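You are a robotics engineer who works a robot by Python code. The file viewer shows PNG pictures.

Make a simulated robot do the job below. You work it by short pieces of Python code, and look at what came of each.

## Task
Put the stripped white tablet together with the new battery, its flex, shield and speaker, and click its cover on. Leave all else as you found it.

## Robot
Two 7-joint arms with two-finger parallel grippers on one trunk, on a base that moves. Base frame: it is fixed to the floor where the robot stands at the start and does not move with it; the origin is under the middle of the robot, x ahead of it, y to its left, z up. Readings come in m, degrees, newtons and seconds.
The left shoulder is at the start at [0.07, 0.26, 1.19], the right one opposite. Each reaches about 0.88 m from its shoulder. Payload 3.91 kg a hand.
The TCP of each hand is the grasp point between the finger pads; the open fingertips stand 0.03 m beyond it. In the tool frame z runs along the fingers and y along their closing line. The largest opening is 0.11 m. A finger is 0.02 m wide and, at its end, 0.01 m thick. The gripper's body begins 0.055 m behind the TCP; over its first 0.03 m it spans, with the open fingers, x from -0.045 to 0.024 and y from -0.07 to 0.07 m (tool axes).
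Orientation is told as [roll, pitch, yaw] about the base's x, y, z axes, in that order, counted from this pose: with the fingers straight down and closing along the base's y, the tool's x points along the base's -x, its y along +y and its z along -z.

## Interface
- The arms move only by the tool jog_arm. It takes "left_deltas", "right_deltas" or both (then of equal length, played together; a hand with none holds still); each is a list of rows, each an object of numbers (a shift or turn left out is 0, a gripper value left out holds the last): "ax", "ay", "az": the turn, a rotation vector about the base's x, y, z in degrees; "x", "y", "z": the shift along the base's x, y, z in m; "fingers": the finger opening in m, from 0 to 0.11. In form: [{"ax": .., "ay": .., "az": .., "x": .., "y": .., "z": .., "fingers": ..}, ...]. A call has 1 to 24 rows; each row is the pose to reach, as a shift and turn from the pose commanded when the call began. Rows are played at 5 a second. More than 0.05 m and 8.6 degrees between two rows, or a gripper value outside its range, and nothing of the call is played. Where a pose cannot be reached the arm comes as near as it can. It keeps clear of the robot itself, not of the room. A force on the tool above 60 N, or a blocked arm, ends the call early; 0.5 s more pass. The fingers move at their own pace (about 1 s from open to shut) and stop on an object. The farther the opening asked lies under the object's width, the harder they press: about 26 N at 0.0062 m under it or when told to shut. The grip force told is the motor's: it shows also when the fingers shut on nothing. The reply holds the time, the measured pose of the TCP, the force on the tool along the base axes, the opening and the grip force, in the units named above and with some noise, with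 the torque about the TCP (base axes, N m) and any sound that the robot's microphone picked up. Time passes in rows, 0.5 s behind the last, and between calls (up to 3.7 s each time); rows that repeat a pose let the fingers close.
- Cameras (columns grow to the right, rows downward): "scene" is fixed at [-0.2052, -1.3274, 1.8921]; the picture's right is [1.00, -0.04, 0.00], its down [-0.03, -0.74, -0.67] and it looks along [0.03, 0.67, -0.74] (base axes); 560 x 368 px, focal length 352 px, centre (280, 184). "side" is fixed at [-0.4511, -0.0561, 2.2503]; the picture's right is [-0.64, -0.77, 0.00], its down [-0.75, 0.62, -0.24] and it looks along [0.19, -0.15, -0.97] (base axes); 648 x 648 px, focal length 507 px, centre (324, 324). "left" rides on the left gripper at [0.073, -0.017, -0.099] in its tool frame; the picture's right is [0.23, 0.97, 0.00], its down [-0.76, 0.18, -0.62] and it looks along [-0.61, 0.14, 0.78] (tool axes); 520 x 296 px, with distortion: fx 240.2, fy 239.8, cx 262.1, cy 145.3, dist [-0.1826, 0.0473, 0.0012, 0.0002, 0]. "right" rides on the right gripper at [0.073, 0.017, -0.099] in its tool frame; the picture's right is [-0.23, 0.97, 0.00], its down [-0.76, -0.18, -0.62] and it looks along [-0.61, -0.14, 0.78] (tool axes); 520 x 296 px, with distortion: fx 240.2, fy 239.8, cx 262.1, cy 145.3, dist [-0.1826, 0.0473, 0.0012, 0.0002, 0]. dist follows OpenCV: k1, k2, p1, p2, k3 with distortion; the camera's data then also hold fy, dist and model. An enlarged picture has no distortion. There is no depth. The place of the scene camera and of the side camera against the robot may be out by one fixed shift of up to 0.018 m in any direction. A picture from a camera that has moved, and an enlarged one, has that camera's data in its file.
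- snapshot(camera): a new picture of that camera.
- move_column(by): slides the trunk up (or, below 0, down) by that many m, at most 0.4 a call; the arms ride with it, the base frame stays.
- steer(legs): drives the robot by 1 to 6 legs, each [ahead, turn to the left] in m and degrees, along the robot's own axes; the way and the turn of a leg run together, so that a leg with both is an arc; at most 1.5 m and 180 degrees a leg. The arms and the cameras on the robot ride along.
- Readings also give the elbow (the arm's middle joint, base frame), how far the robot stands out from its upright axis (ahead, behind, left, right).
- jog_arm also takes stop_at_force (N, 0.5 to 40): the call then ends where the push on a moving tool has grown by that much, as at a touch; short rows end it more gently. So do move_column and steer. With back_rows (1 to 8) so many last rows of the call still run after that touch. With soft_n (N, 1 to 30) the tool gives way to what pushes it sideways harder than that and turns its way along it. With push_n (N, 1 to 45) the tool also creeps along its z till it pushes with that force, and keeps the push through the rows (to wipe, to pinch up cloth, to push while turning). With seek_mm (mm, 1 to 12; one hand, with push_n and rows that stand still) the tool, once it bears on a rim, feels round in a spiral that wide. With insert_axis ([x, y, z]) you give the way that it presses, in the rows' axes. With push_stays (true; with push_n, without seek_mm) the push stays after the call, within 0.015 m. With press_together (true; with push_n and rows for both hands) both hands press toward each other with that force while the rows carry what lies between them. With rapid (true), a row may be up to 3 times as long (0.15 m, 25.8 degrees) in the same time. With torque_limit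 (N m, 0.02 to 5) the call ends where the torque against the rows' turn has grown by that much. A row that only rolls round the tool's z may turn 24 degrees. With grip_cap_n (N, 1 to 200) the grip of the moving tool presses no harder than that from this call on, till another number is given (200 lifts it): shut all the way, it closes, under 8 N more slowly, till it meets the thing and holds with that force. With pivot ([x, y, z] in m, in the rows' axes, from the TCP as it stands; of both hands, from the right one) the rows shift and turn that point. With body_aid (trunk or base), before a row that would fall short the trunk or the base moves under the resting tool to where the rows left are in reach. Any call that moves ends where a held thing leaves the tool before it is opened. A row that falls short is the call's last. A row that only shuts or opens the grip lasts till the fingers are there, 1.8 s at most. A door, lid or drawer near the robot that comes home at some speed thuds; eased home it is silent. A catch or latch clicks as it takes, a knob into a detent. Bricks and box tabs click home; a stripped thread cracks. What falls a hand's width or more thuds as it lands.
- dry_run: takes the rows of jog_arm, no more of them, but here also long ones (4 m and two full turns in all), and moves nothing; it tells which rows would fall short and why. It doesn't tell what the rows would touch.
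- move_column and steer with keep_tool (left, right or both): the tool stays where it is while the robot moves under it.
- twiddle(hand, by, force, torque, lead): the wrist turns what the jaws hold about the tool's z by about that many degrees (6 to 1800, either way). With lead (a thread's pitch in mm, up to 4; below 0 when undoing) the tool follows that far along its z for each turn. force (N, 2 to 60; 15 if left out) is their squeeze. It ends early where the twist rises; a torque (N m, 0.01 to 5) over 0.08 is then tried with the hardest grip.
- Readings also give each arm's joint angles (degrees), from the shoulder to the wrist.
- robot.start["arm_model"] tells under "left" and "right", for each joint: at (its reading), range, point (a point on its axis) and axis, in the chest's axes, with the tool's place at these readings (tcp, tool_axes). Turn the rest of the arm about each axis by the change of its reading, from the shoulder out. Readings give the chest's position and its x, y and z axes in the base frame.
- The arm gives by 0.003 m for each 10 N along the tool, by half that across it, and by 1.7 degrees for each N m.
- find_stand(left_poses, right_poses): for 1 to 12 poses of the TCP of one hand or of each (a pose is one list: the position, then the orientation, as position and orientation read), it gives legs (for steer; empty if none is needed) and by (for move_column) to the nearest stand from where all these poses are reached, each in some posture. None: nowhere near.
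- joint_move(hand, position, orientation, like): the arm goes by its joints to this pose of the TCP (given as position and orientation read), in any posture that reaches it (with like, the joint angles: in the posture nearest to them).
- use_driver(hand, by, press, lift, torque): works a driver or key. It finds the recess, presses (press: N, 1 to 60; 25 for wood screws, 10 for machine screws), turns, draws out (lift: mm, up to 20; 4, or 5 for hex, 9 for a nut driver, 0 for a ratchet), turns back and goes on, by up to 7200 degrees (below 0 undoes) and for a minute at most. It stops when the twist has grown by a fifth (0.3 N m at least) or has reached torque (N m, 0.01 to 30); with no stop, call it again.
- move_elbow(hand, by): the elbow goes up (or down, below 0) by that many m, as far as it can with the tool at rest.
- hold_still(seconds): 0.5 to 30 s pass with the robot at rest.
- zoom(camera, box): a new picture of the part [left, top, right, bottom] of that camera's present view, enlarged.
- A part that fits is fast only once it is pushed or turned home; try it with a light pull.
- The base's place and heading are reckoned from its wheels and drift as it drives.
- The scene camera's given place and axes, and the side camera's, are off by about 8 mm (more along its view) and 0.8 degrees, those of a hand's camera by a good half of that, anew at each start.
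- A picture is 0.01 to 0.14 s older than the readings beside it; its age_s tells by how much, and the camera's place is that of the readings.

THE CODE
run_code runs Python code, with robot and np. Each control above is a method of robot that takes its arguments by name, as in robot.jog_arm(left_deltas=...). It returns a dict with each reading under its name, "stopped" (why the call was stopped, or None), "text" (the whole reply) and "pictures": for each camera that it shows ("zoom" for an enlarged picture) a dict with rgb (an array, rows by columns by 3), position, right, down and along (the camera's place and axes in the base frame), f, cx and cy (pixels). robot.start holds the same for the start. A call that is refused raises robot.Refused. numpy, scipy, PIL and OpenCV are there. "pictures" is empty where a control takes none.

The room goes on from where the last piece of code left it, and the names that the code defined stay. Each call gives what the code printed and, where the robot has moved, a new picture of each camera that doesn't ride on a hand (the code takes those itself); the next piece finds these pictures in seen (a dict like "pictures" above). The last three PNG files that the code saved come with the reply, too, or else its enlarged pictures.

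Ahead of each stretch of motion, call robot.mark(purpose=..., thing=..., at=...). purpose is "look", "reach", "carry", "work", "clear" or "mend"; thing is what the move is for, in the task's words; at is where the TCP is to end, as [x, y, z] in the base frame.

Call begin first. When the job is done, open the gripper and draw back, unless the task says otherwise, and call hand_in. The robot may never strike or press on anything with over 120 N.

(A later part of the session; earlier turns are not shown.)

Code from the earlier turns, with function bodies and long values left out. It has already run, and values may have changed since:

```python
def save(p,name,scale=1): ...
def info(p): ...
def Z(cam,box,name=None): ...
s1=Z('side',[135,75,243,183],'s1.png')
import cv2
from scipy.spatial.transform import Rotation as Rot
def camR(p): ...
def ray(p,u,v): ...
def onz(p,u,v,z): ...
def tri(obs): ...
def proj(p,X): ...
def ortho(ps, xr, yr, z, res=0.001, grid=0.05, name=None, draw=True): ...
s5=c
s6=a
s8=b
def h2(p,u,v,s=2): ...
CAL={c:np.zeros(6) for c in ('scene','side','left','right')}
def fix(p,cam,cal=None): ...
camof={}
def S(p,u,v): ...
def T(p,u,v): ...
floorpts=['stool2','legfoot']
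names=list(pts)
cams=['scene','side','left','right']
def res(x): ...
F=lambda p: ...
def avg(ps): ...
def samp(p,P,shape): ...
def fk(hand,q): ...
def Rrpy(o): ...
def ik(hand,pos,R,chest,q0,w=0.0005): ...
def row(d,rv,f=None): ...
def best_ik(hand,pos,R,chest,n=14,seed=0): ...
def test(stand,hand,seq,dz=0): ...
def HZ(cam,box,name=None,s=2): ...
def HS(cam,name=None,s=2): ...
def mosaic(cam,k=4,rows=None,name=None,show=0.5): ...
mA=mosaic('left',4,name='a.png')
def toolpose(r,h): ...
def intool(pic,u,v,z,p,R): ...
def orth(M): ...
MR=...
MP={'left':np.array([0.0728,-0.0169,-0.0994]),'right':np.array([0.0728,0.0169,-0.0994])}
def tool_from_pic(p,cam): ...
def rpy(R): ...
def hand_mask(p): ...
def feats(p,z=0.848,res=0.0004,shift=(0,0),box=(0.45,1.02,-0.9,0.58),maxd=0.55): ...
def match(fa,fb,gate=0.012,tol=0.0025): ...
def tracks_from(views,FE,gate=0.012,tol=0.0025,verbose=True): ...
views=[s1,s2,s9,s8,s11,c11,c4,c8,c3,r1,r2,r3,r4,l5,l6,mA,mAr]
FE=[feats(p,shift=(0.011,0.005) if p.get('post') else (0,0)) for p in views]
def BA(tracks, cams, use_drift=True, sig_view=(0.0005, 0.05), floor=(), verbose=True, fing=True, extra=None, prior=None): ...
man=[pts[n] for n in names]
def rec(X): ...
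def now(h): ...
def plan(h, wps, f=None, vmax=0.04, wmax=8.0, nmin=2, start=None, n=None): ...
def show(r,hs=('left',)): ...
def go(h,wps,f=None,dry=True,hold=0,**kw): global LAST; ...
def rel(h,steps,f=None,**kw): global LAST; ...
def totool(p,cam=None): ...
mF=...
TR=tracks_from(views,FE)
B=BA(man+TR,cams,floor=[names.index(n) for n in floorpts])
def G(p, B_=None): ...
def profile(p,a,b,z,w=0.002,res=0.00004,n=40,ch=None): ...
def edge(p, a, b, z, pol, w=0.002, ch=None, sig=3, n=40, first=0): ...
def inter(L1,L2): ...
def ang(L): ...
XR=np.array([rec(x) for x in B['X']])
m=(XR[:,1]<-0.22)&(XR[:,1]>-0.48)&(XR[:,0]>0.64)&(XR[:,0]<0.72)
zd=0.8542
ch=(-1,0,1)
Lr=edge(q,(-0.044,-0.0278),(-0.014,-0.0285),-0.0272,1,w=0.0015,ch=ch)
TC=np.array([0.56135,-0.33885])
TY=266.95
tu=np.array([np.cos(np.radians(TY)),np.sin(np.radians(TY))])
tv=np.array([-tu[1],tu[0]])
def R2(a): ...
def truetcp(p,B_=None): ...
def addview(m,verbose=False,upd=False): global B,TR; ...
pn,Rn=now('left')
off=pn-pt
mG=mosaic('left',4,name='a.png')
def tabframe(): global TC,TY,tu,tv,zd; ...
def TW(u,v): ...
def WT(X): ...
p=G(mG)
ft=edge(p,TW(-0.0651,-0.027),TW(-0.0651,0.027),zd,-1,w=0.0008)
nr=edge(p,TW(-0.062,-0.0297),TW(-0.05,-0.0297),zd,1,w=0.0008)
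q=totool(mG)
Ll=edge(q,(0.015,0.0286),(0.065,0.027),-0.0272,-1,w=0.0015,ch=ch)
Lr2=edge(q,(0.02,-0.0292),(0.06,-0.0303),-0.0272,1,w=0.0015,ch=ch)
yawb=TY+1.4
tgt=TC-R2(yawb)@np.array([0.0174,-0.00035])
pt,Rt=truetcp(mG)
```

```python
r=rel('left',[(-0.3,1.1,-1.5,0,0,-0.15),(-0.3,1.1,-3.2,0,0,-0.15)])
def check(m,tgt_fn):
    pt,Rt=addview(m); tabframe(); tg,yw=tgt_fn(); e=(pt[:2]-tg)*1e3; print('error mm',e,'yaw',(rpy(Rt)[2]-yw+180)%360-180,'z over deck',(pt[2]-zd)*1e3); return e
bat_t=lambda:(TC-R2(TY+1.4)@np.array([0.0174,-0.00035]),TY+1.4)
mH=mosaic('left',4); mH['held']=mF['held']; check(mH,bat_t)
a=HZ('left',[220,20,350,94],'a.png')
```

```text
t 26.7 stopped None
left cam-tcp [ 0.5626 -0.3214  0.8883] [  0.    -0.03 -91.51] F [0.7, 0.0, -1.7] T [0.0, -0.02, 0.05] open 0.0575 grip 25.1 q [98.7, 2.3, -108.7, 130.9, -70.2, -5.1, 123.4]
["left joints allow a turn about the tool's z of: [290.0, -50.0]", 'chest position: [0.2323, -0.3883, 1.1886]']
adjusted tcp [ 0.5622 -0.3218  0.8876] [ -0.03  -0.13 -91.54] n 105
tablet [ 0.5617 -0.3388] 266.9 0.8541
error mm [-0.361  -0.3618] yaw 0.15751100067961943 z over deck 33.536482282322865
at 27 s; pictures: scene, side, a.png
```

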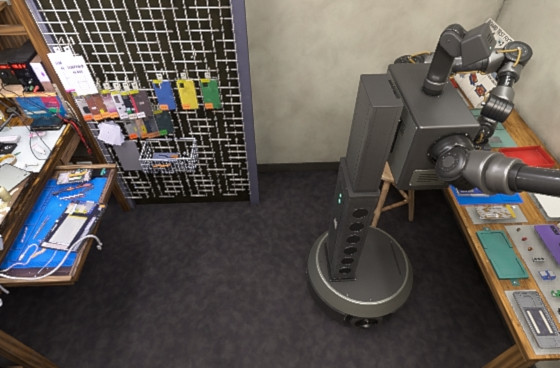

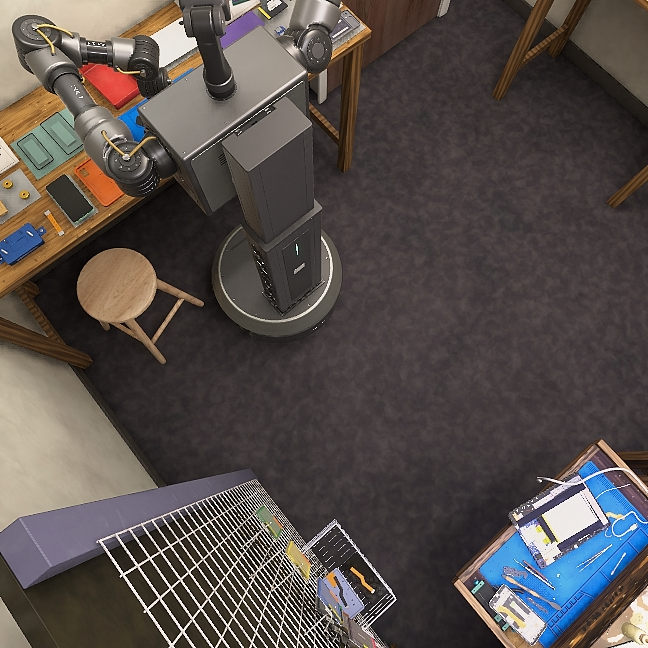

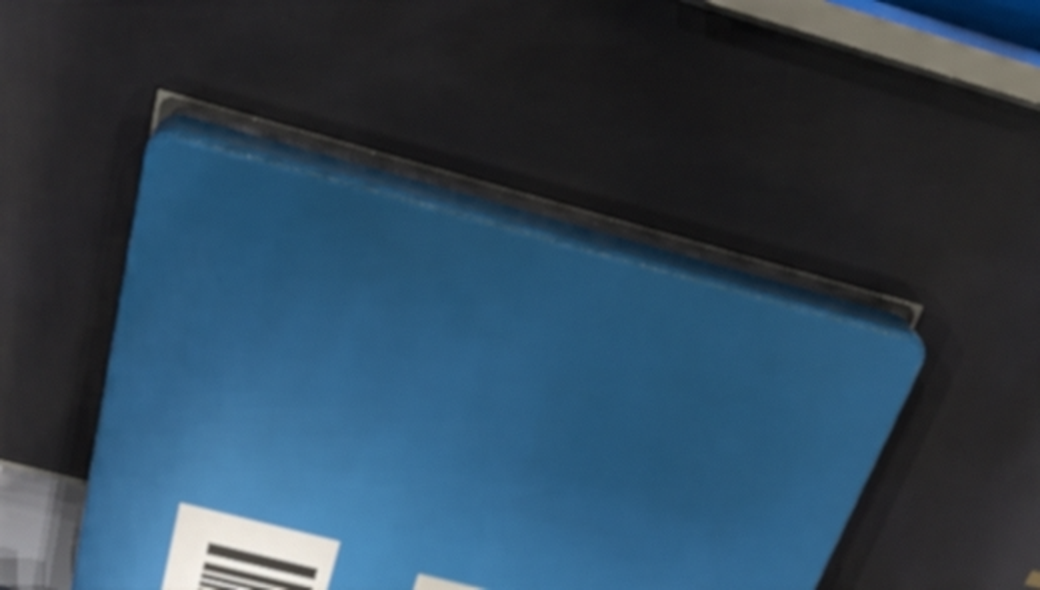

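```python
r=rel('left',[(0.45,0.5,-z,0,0,-0.12) for z in (0.6,1.4,2.2,3.0,3.8,4.6,5.4,6.2,7.0,7.8)],stop_at_force=4)
mI=mosaic('left',4,name='b.png'); mI['held']=mF['held']; check(mI,bat_t)
a=HZ('left',[220,20,350,94],'a.png')
def batin(m):
    q=totool(m)
    Ll=edge(q,(0.015,0.0286),(0.065,0.027),-0.0272,-1,w=0.0015,ch=ch); Lr2=edge(q,(0.02,-0.0292),(0.06,-0.0303),-0.0272,1,w=0.0015,ch=ch); print(Ll[:2],Lr2[:2],edge(q,(0.0685,-0.026),(0.0695,0.024),-0.0272,-1,w=0.004,ch=(1,0,-1))[:2])
batin(mI)
```

```text
t 28.7 stopped stopped in row 7 (left hand): the force on the tool changed by as much as was asked; the commanded pose now lies on the row's line, as far along as the tool got
left cam-tcp [ 0.5618 -0.3211  0.886 ] [ -0.1   -0.04 -92.18] F [0.7, 0.8, -1.8] T [0.02, -0.03, 0.03] open 0.0577 grip 24.8 q [98.5, 2.3, -109.6, 130.6, -69.7, -5.7, 122.4]
["left joints allow a turn about the tool's z of: [290.0, -50.0]", 'chest position: [0.232, -0.3881, 1.1905]', "stopped in row 7 (left hand): the force on the tool changed by as much as was asked; the commanded pose now lies on the row's line, as far along as the tool got"]
adjusted tcp [ 0.5626 -0.3206  0.8852] [ -0.06  -0.04 -91.98] n 95
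tablet [ 0.5616 -0.3389] 266.9 0.8543
error mm [0.2144 0.8831] yaw -0.2746934324932795 z over deck 30.889118756641132
(array([0.015 , 0.0287]), array([0.065 , 0.0274])) (array([ 0.02  , -0.0293]), array([ 0.06  , -0.0303])) (array([ 0.0683, -0.026 ]), array([0.0696, 0.024 ]))
at 29 s; pictures: scene, side, b.png, a.png
```

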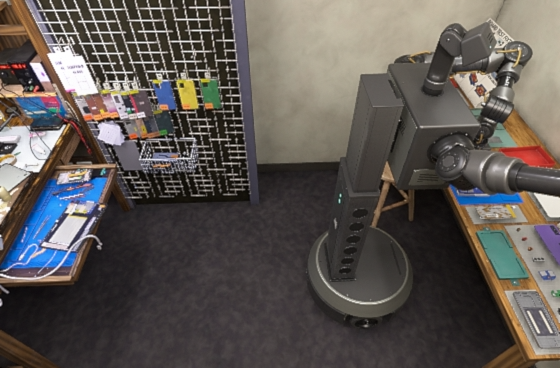

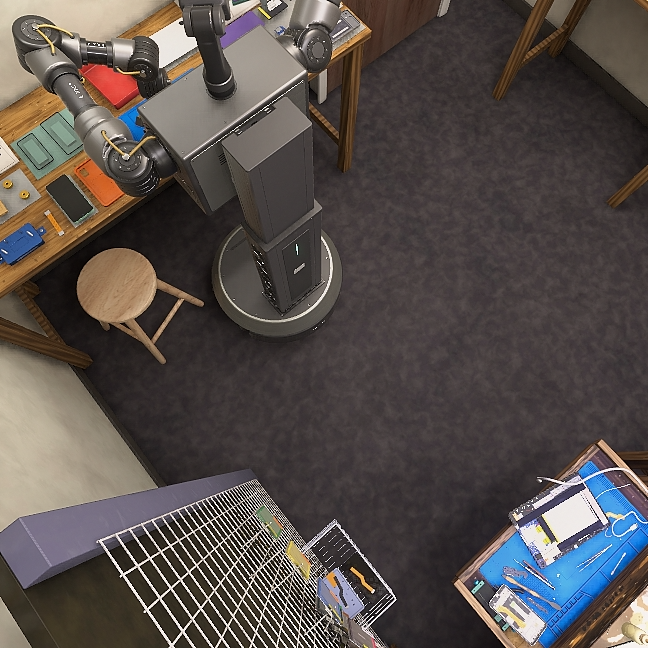

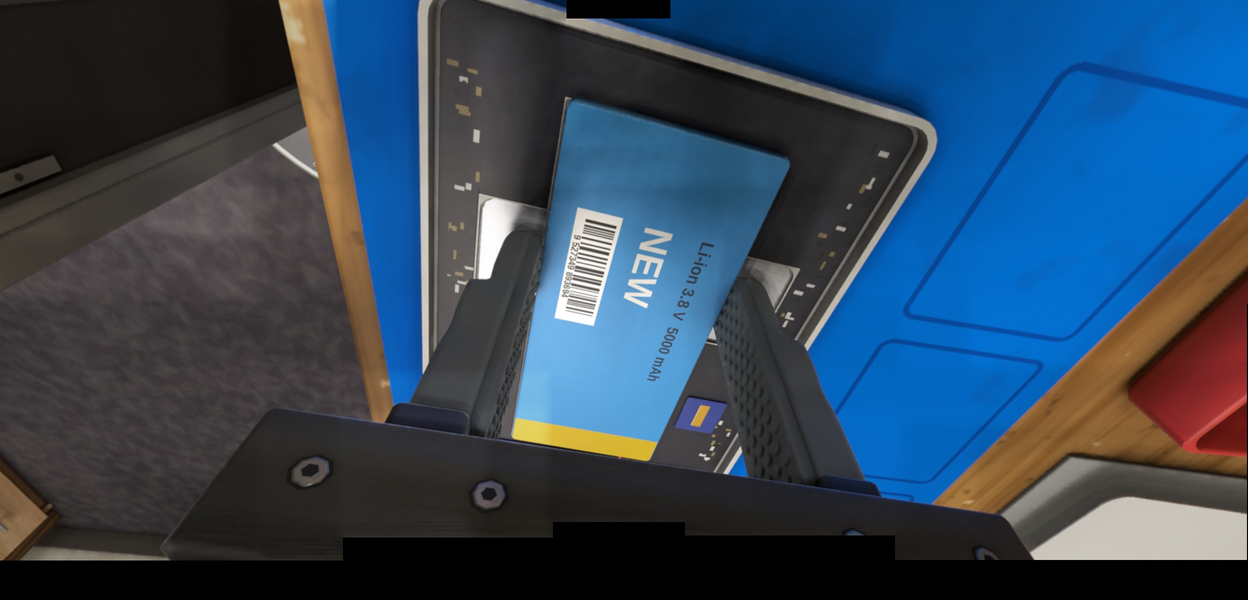

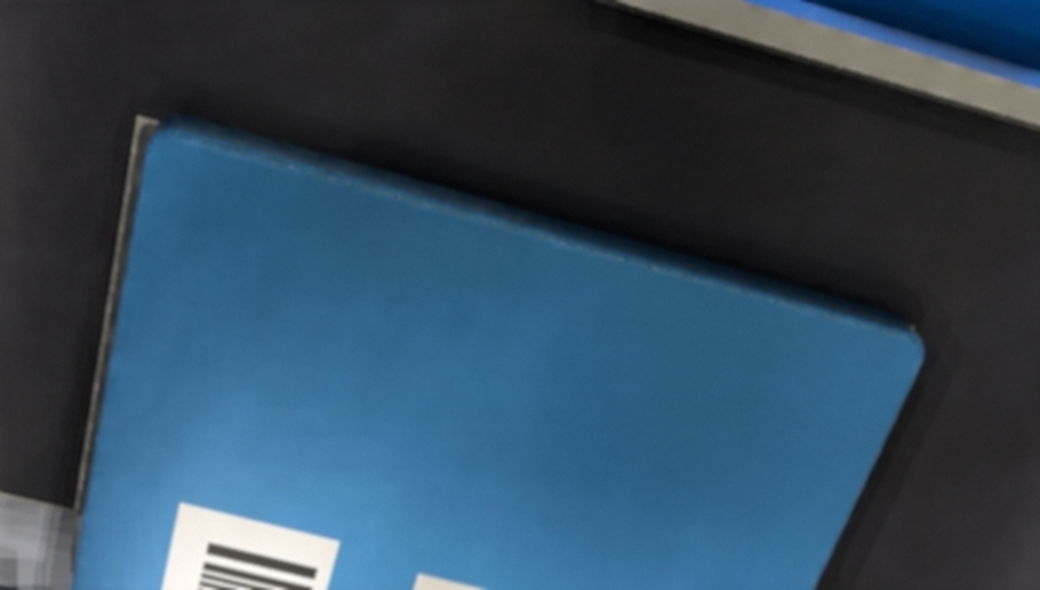

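```python
r=rel('left',[(-0.1,-0.4,0,0,0,0.12),(-0.2,-0.8,0,0,0,0.25),(-0.2,-1.0,0,0,0,0.25),(-0.2,-1.0,0,0,0,0.25),(-0.2,-1.0,0,0,0,0.25)],push_n=3)
mJ=mosaic('left',4,name='b.png'); mJ['held']=mF['held']; check(mJ,bat_t)
a=HZ('left',[220,20,350,94],'a.png'); batin(mJ)
```

```text
t 29.9 stopped None
left cam-tcp [ 0.5624 -0.3197  0.8842] [ -0.02  -0.16 -91.85] F [-0.4, 0.0, 0.6] T [-0.1, 0.03, 0.03] open 0.0577 grip 25.2 q [98.4, 2.3, -109.6, 130.6, -69.6, -5.9, 122.6]
["left joints allow a turn about the tool's z of: [290.0, -50.0]", 'chest position: [0.2319, -0.3881, 1.1905]']
adjusted tcp [ 0.5623 -0.3213  0.8843] [ -0.07  -0.23 -91.79] n 116
tablet [ 0.5617 -0.3389] 266.9 0.854
error mm [-0.2361  0.1851] yaw -0.08960318934714451 z over deck 30.24012777983709
(array([0.015 , 0.0287]), array([0.065 , 0.0274])) (array([ 0.02  , -0.0293]), array([ 0.06  , -0.0303])) (array([ 0.0684, -0.026 ]), array([0.0696, 0.024 ]))
at 30 s; pictures: scene, side, b.png, a.png
```

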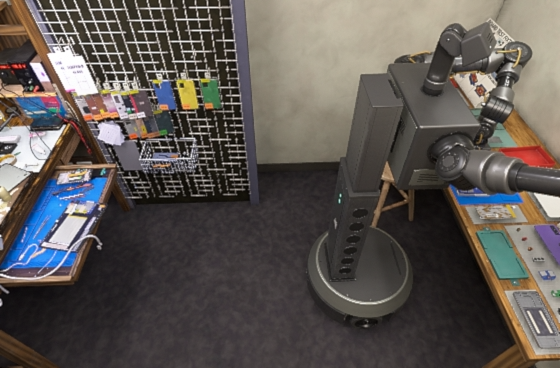

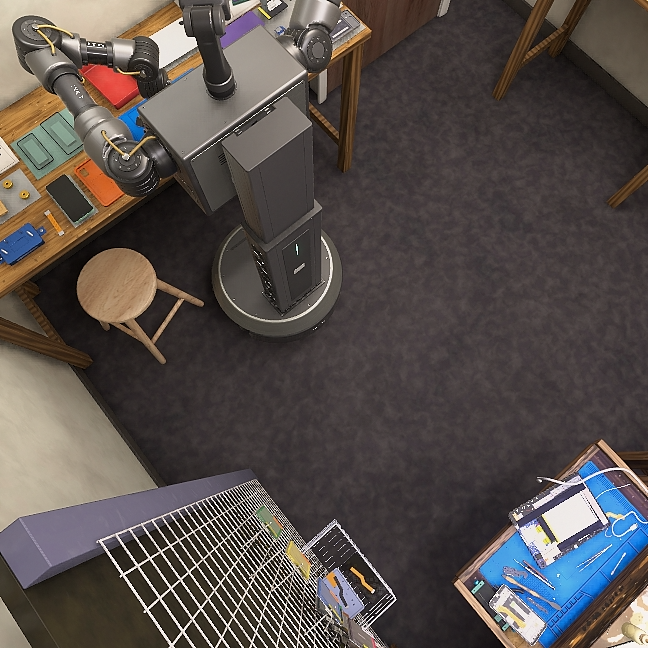

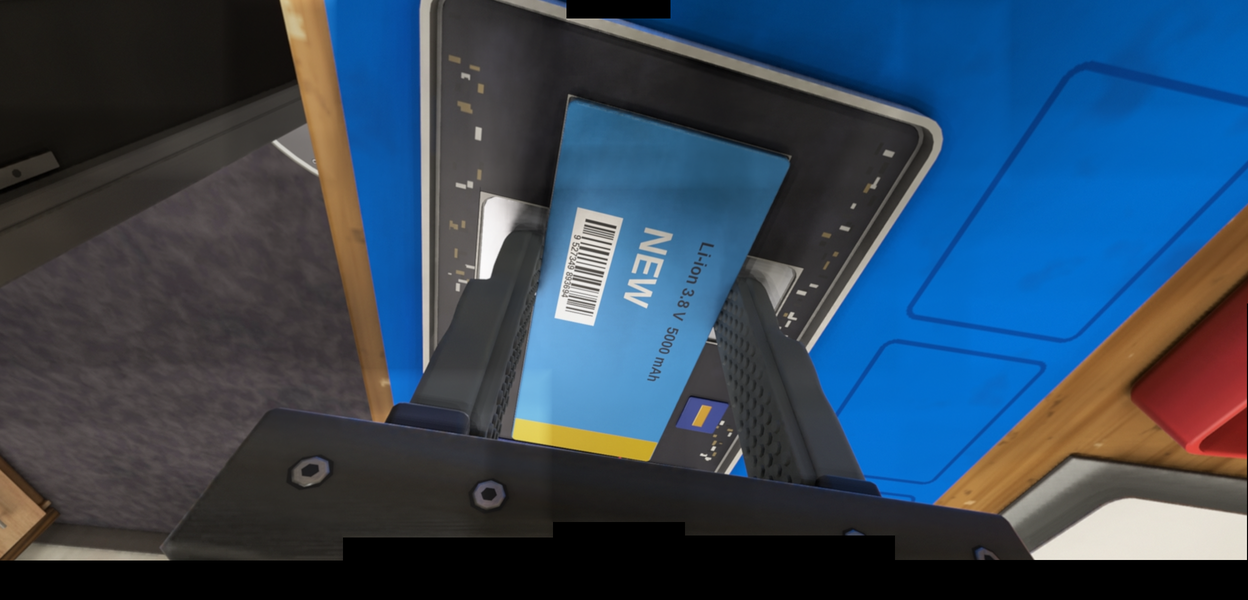

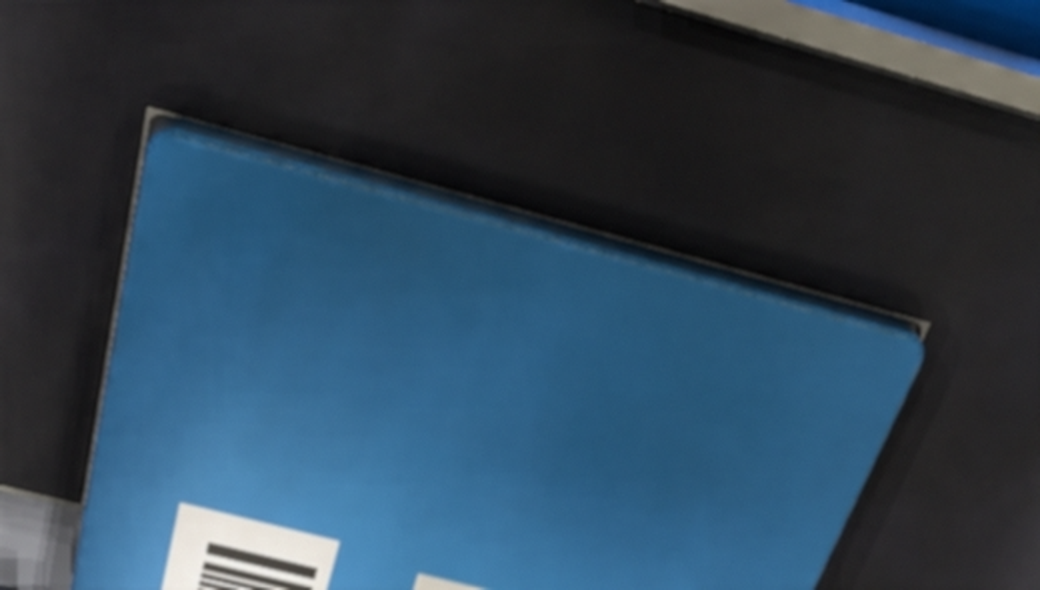

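```python
robot.mark(purpose='work',thing='new battery',at=[0.5624,-0.3213,0.883])
r=rel('left',[(0,0,0)]*5,push_n=9)
mK=mosaic('left',4,name='b.png'); mK['held']=mF['held']; check(mK,bat_t)
a=HZ('left',[220,20,350,94],'a.png'); batin(mK)
```

```text
t 31.2 stopped None
left cam-tcp [ 0.5625 -0.3199  0.8839] [ -0.04  -0.13 -91.91] F [0.1, 1.4, 9.6] T [0.0, 0.12, 0.02] open 0.0577 grip 25.1 q [98.3, 2.3, -109.6, 130.4, -69.7, -5.8, 122.4]
["left joints allow a turn about the tool's z of: [290.0, -50.0]", 'chest position: [0.2327, -0.3887, 1.1905]']
adjusted tcp [ 0.5624 -0.3215  0.884 ] [ -0.11  -0.14 -91.88] n 119
tablet [ 0.5618 -0.3389] 266.9 0.854
error mm [-0.2    -0.0531] yaw -0.18448717409813753 z over deck 30.02403796380937
(array([0.015 , 0.0287]), array([0.065 , 0.0276])) (array([ 0.02  , -0.0292]), array([ 0.06  , -0.0303])) (array([ 0.0686, -0.026 ]), array([0.0699, 0.024 ]))
at 31 s; pictures: scene, side, b.png, a.png
```

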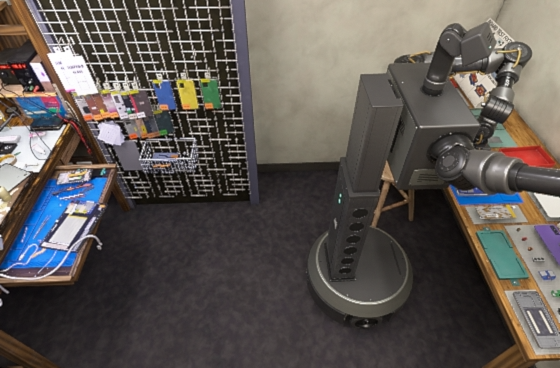

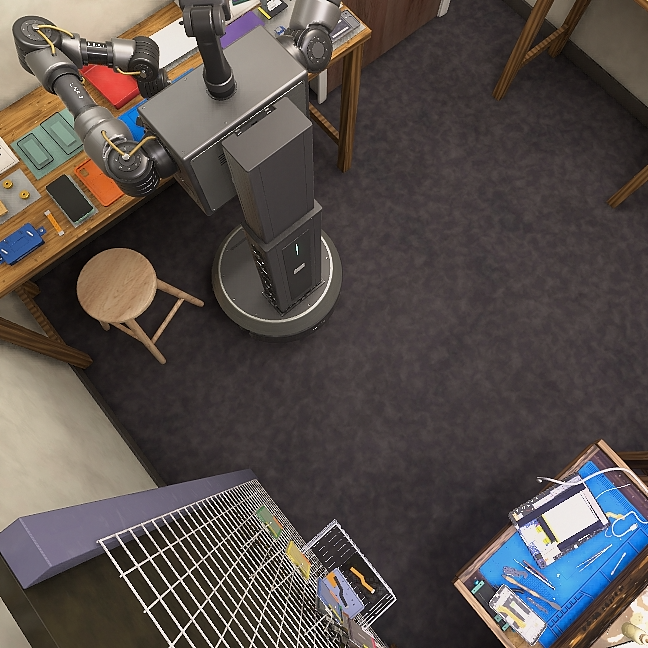

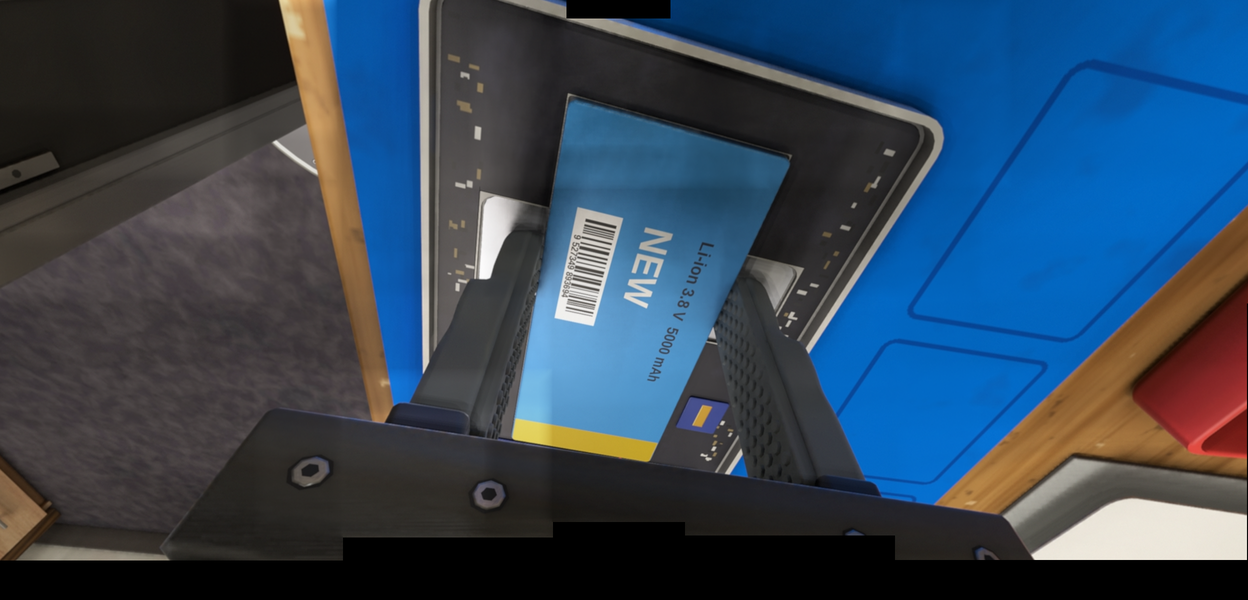

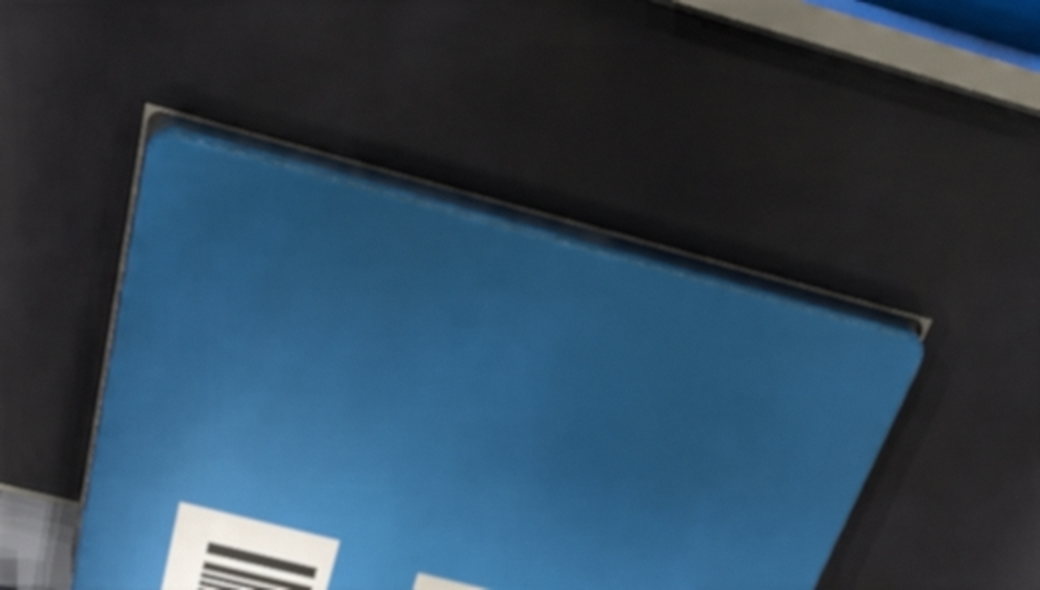

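```python
robot.mark(purpose='clear',thing='new battery',at=[0.5625,-0.321,0.90])
r=rel('left',[(0,0,2.5,0,0,0,0.060),(0,0,3,0,0,0,0.066),(0,0,8,0,0,0,0.066),(0,-3,20,0,0,0,0.066)])
robot.mark(purpose='reach',thing="battery's plug",at=[0.575,-0.415,0.91])
r=go('left',[((0.569,-0.37,0.916),(0,0,267.3)),((0.575,-0.412,0.910),(0,0,266.9))],f=0.0,vmax=0.025)
mL=mosaic('left',4,name='a.png'); addview(mL); tabframe()
ortho([G(mL)],(0.495,0.645),(-0.47,-0.33),0.857,0.00015,0.02,'b.png');
```

```text
t 32.5 stopped None
left cam-tcp [ 0.5619 -0.3252  0.9027] [ -0.19  -0.09 -91.43] F [-0.4, 0.4, 0.2] T [-0.01, 0.01, -0.01] open 0.0666 grip 0.0 q [100.6, 2.2, -107.5, 131.4, -70.0, -3.1, 124.3]
["left joints allow a turn about the tool's z of: [290.0, -40.0]", 'chest position: [0.2319, -0.3899, 1.1893]']
t 34.1 stopped None
left cam-tcp [ 0.5746 -0.41    0.9101] [  0.23   0.07 -93.17] F [-1.7, 0.1, -0.1] T [0.02, 0.02, 0.01] open 0.0 grip 19.2 q [100.8, -9.0, -104.6, 116.7, -70.9, 2.2, 120.2]
["left joints allow a turn about the tool's z of: [290.0, -50.0]", 'chest position: [0.2319, -0.3897, 1.1894]']
adjusted tcp [ 0.5745 -0.411   0.9079] [  0.25   0.05 -93.08] n 117
tablet [ 0.5619 -0.3388] 266.89 0.854
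at 34 s; pictures: scene, side, a.png, b.png
```

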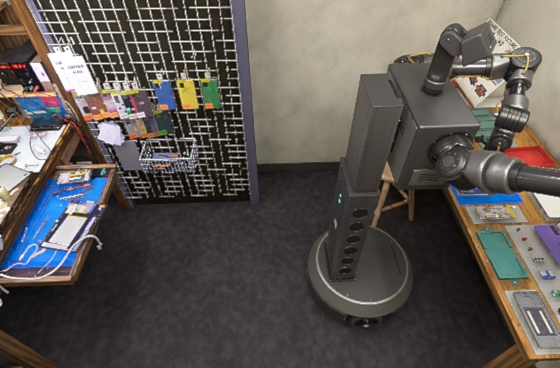

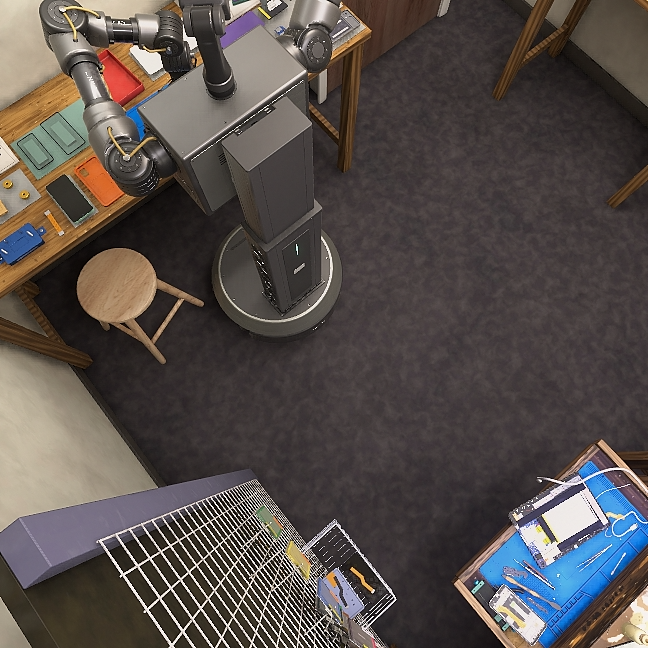

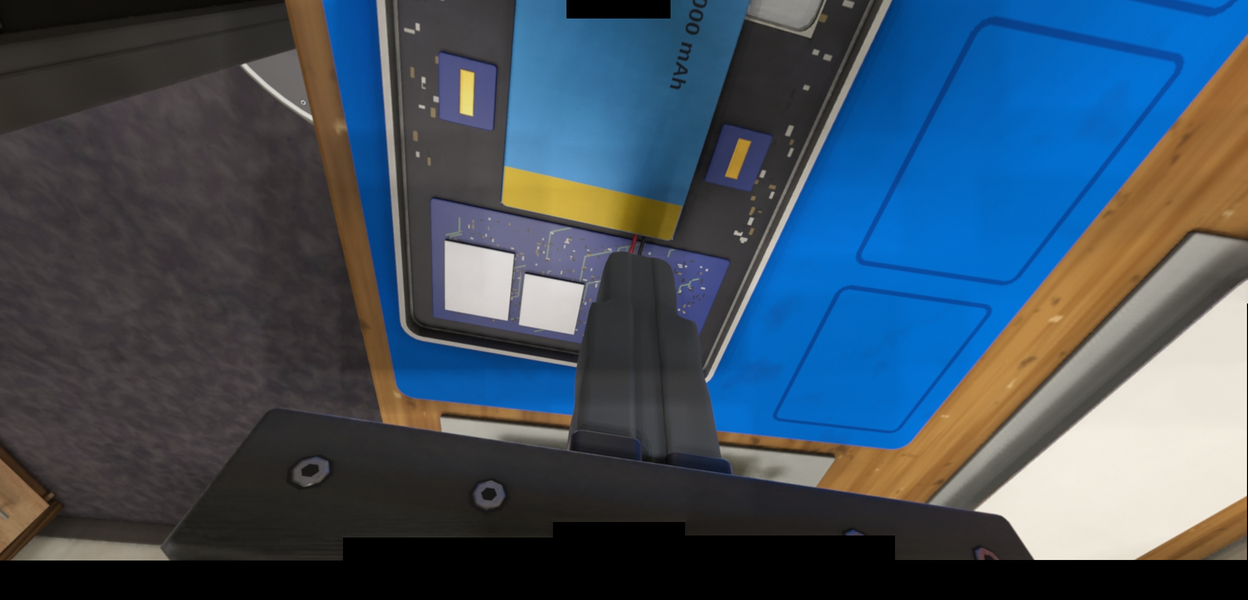

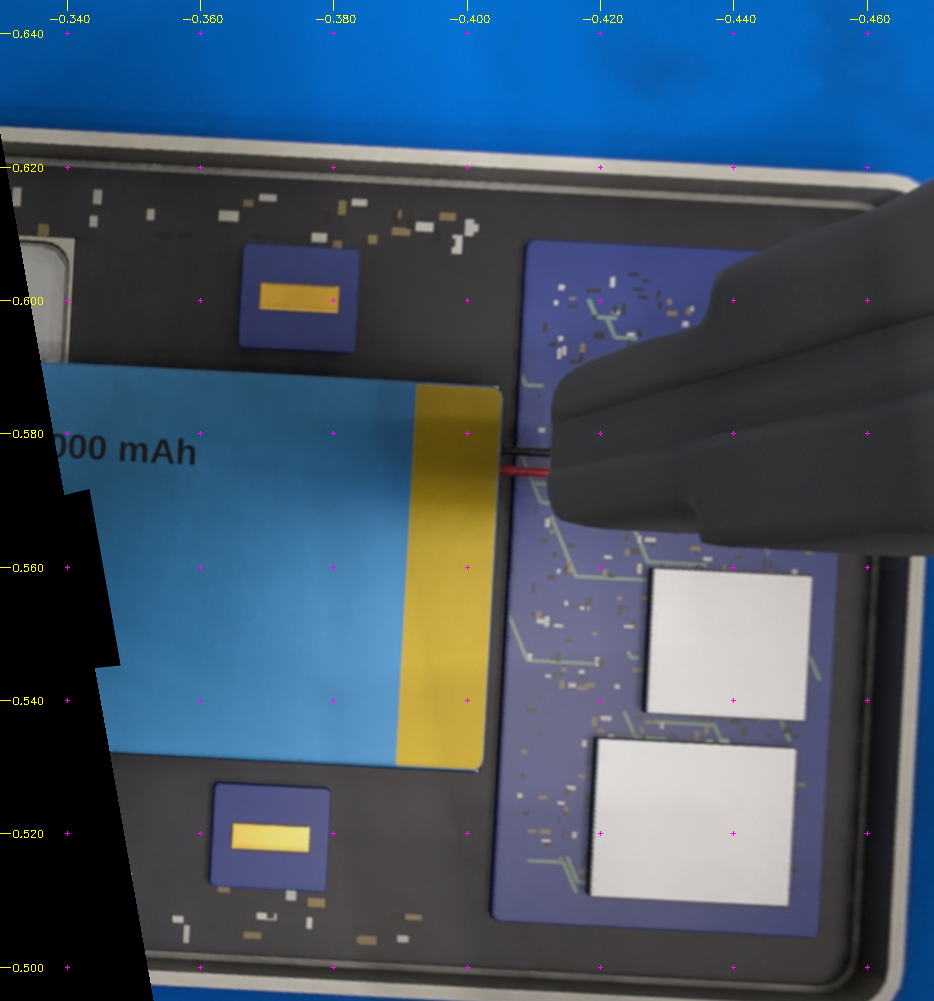

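```python
robot.mark(purpose='work',thing="battery's plug",at=[0.5752,-0.418,0.889])
st=[(0.5,-4,-4),(0.7,-7,-9),(0.7,-7.3,-13)]+[(0.7,-7.3,-z) for z in (15,16.5,18,19,20,21,22,23,24)]
r=rel('left',st,stop_at_force=10)
mM=mosaic('left',4,name='a.png'); pt,Rt=addview(mM); print((pt[2]-zd)*1e3)
a=HZ('left',[225,75,305,120],'b.png')
```

```text
t 37.4 stopped stopped in row 12 (left hand): the force on the tool changed by as much as was asked; the commanded pose now lies on the row's line, as far along as the tool got
left cam-tcp [ 0.5761 -0.4174  0.8885] [  0.24   0.07 -93.13] F [0.0, -0.9, 0.6] T [0.02, 0.01, 0.01] open 0.0 grip 20.0 q [98.6, -10.5, -107.3, 113.6, -69.5, 0.1, 118.5]
["left joints allow a turn about the tool's z of: [290.0, -50.0]", 'chest position: [0.2329, -0.3882, 1.1925]', 'heard: snap', "stopped in row 12 (left hand): the force on the tool changed by as much as was asked; the commanded pose now lies on the row's line, as far along as the tool got"]
adjusted tcp [ 0.5772 -0.4188  0.8882] [  0.32  -0.02 -93.07] n 157
34.217226304233186
at 37 s; pictures: scene, side, a.png, b.png
```

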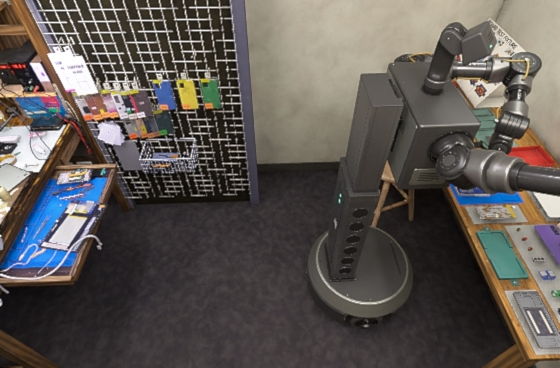

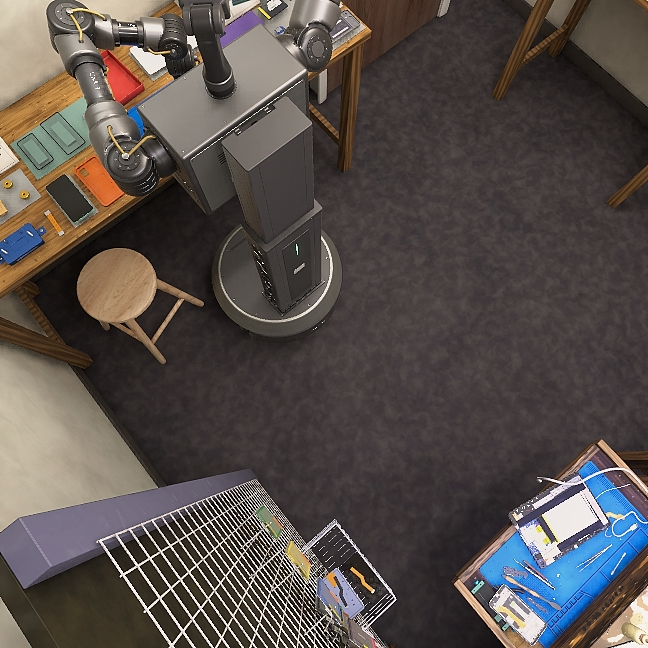

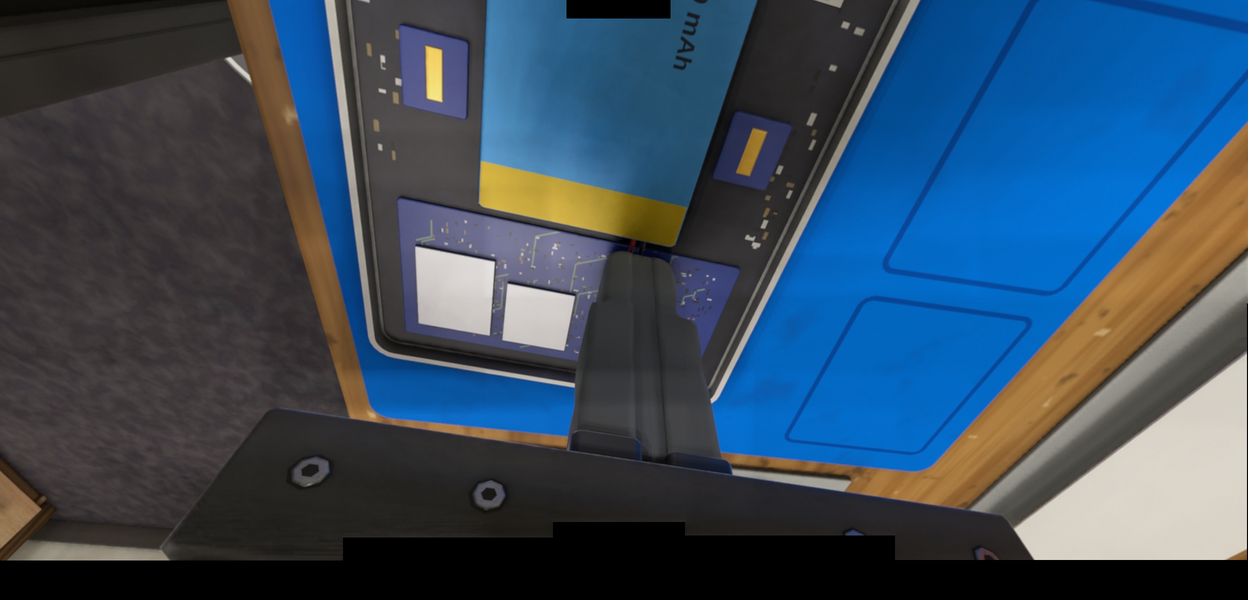

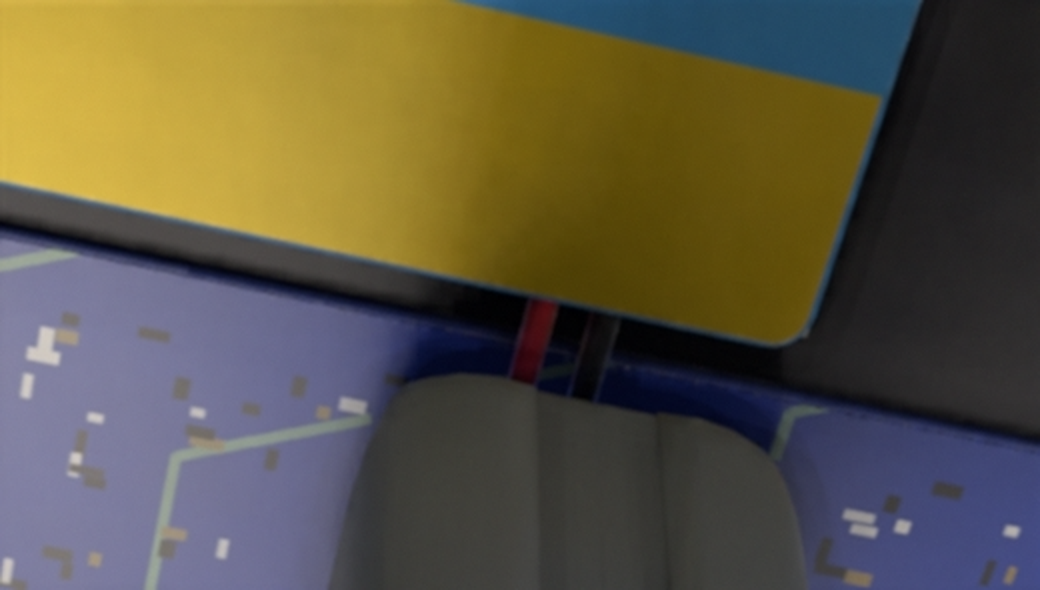

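```python
print(rec(B['X'][names.index('flexfar')]))
robot.mark(purpose='reach',thing='flex',at=[0.544,0.135,0.915])
r=go('left',[((0.585,-0.40,0.92),(0,0,264)),((0.65,-0.22,0.945),(0,0,235)),((0.645,0.0,0.945),(0,0,200)),((0.548,0.134,0.915),(0,0,178))],f=0.028)
if r:
    mN=mosaic('left',4,name='a.png'); addview(mN)
    ortho([G(mN)],(0.48,0.61),(0.08,0.19),0.850,0.00014,0.02,'b.png');
```

```text
[0.5849 0.1325 0.8499]
t 41.5 stopped None
left cam-tcp [0.5469 0.1315 0.9162] [  0.01   0.09 177.97] F [0.5, 0.2, 0.8] T [-0.02, 0.02, 0.0] open 0.0279 grip 0.1 q [119.0, 85.5, -124.4, 125.0, -84.3, -1.4, -54.6]
["left joints allow a turn about the tool's z of: [110.0, -220.0]", 'chest position: [0.2323, -0.3889, 1.1967]']
adjusted tcp [0.5465 0.1321 0.9156] [ -0.01   0.05 178.  ] n 15
at 41 s; pictures: scene, side, a.png, b.png
```

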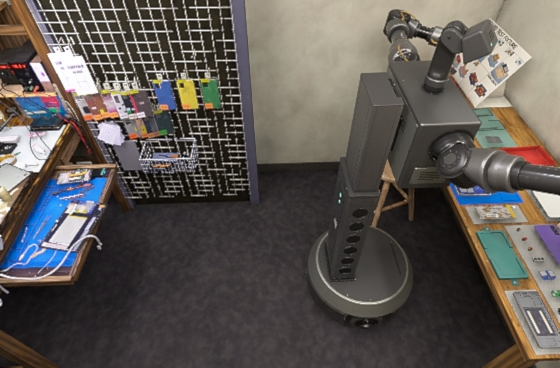

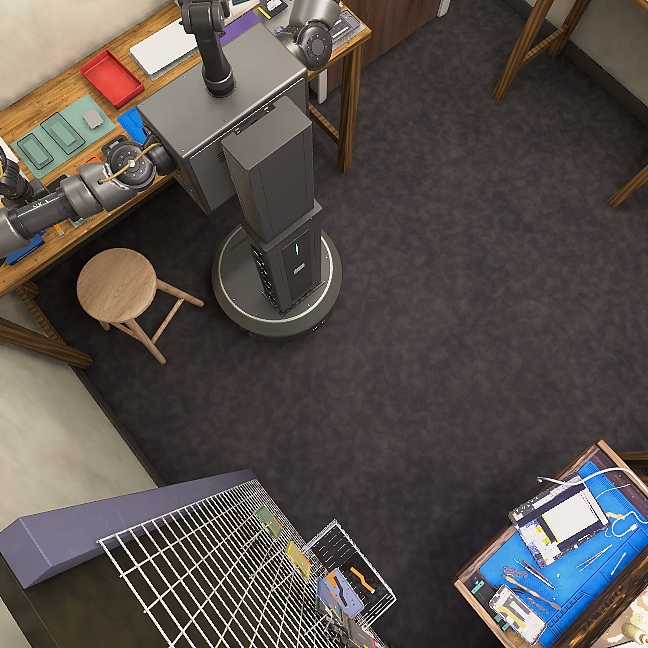

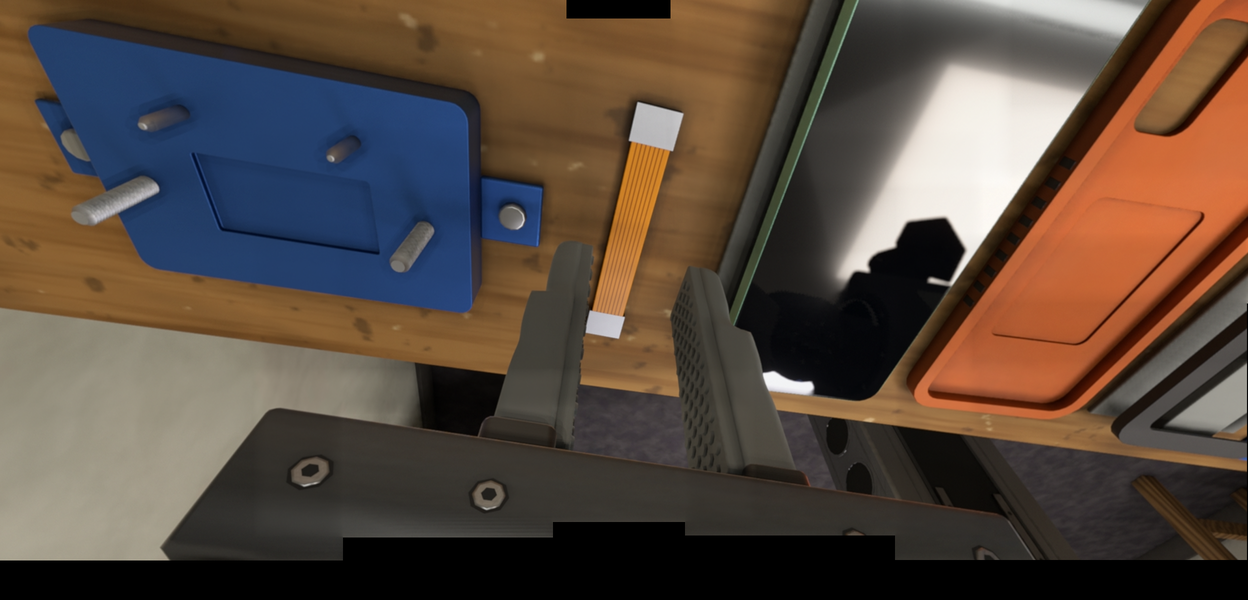

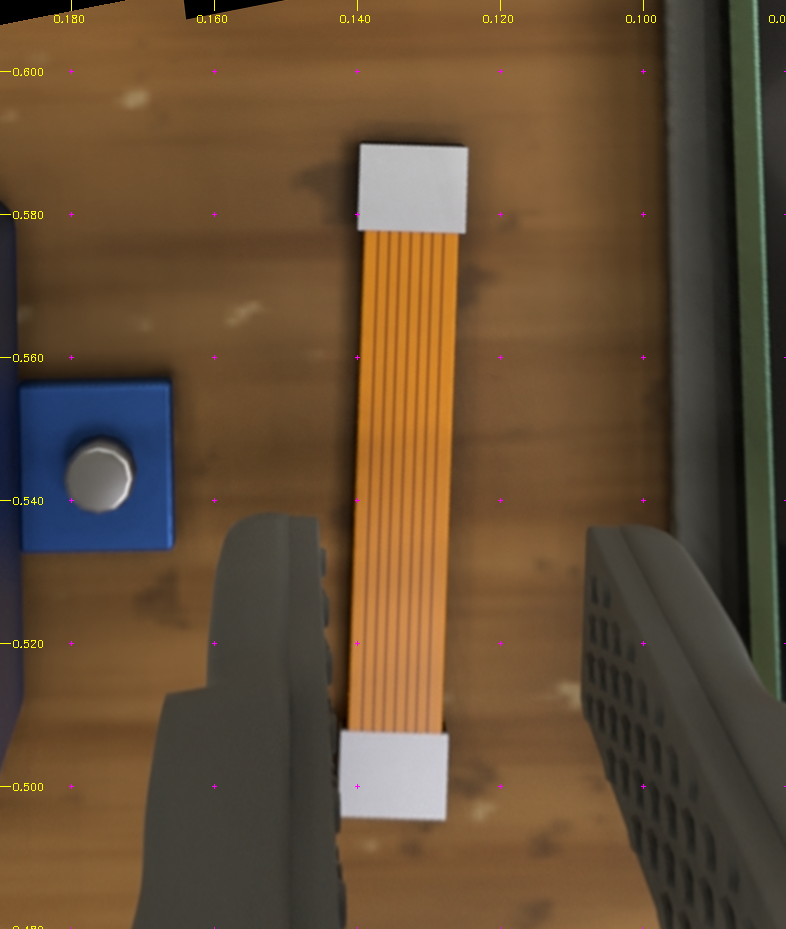

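```python
gN=G(mN); g8=G(s8)
def W2(p,x,y,z): return proj(p,[x,y,z])[0]
# corners from the ortho picture
cs={'ff_l':(0.5899,0.1396),'ff_r':(0.5895,0.1246),'nn_l':(0.4957,0.1425),'nn_r':(0.4953,0.1277),'fi_l':(0.5778,0.1399),'ni_r':(0.5074,0.1274)}
s8c={'ff_l':(255,266),'ff_r':(335,216),'nn_l':(541,685),'nn_r':(622,633),'fi_l':(290,318),'ni_r':(585,581)}
for k in cs: print(k,tri([(gN,*W2(gN,*cs[k],0.85)),S(g8,*s8c[k])]))
print('spot',tri([(gN,*W2(gN,0.5962,0.171,0.85)),S(g8,78,360)]),tri([(gN,*W2(gN,0.5130,0.110,0.85)),S(g8,677,509)]))
XR=np.array([rec(x) for x in B['X']]); m=(XR[:,1]>0.1)&(XR[:,1]<0.17)&(XR[:,0]<0.63); print(XR[m])
a=HZ('left',[250,30,310,75],'a.png'); b=HZ('scene',[405,88,445,114],'b.png'); c=HZ('side',[30,198,84,252],'c.png',1.5)
```

```text
ff_l (array([0.5902, 0.1396, 0.8511]), [0.0001, 0.0001])
ff_r (array([0.5897, 0.1246, 0.8509]), [0.0001, 0.0001])
nn_l (array([0.4965, 0.1426, 0.851 ]), [0.0001, 0.0001])
nn_r (array([0.496 , 0.1277, 0.8509]), [0.0001, 0.0001])
fi_l (array([0.5782, 0.14  , 0.8514]), [0.0, 0.0])
ni_r (array([0.5079, 0.1274, 0.8507]), [0.0001, 0.0001])
spot (array([0.5959, 0.1714, 0.8484]), [0.0001, 0.0001]) (array([0.5114, 0.1093, 0.8477]), [0.0001, 0.0001])
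[[0.5846 0.1322 0.8501]
 [0.5639 0.17   0.8482]
 [0.5944 0.1683 0.8482]
 [0.5656 0.1562 0.8481]
 [0.5649 0.1544 0.8482]
 [0.5846 0.1468 0.8482]
 [0.5641 0.1437 0.848 ]
 [0.523  0.1263 0.848 ]
 [0.5679 0.1207 0.8483]
 [0.4897 0.1134 0.8478]
 [0.4926 0.111  0.8478]
 [0.6118 0.106  0.8481]]
at 41 s; pictures: a.png, b.png, c.png
```

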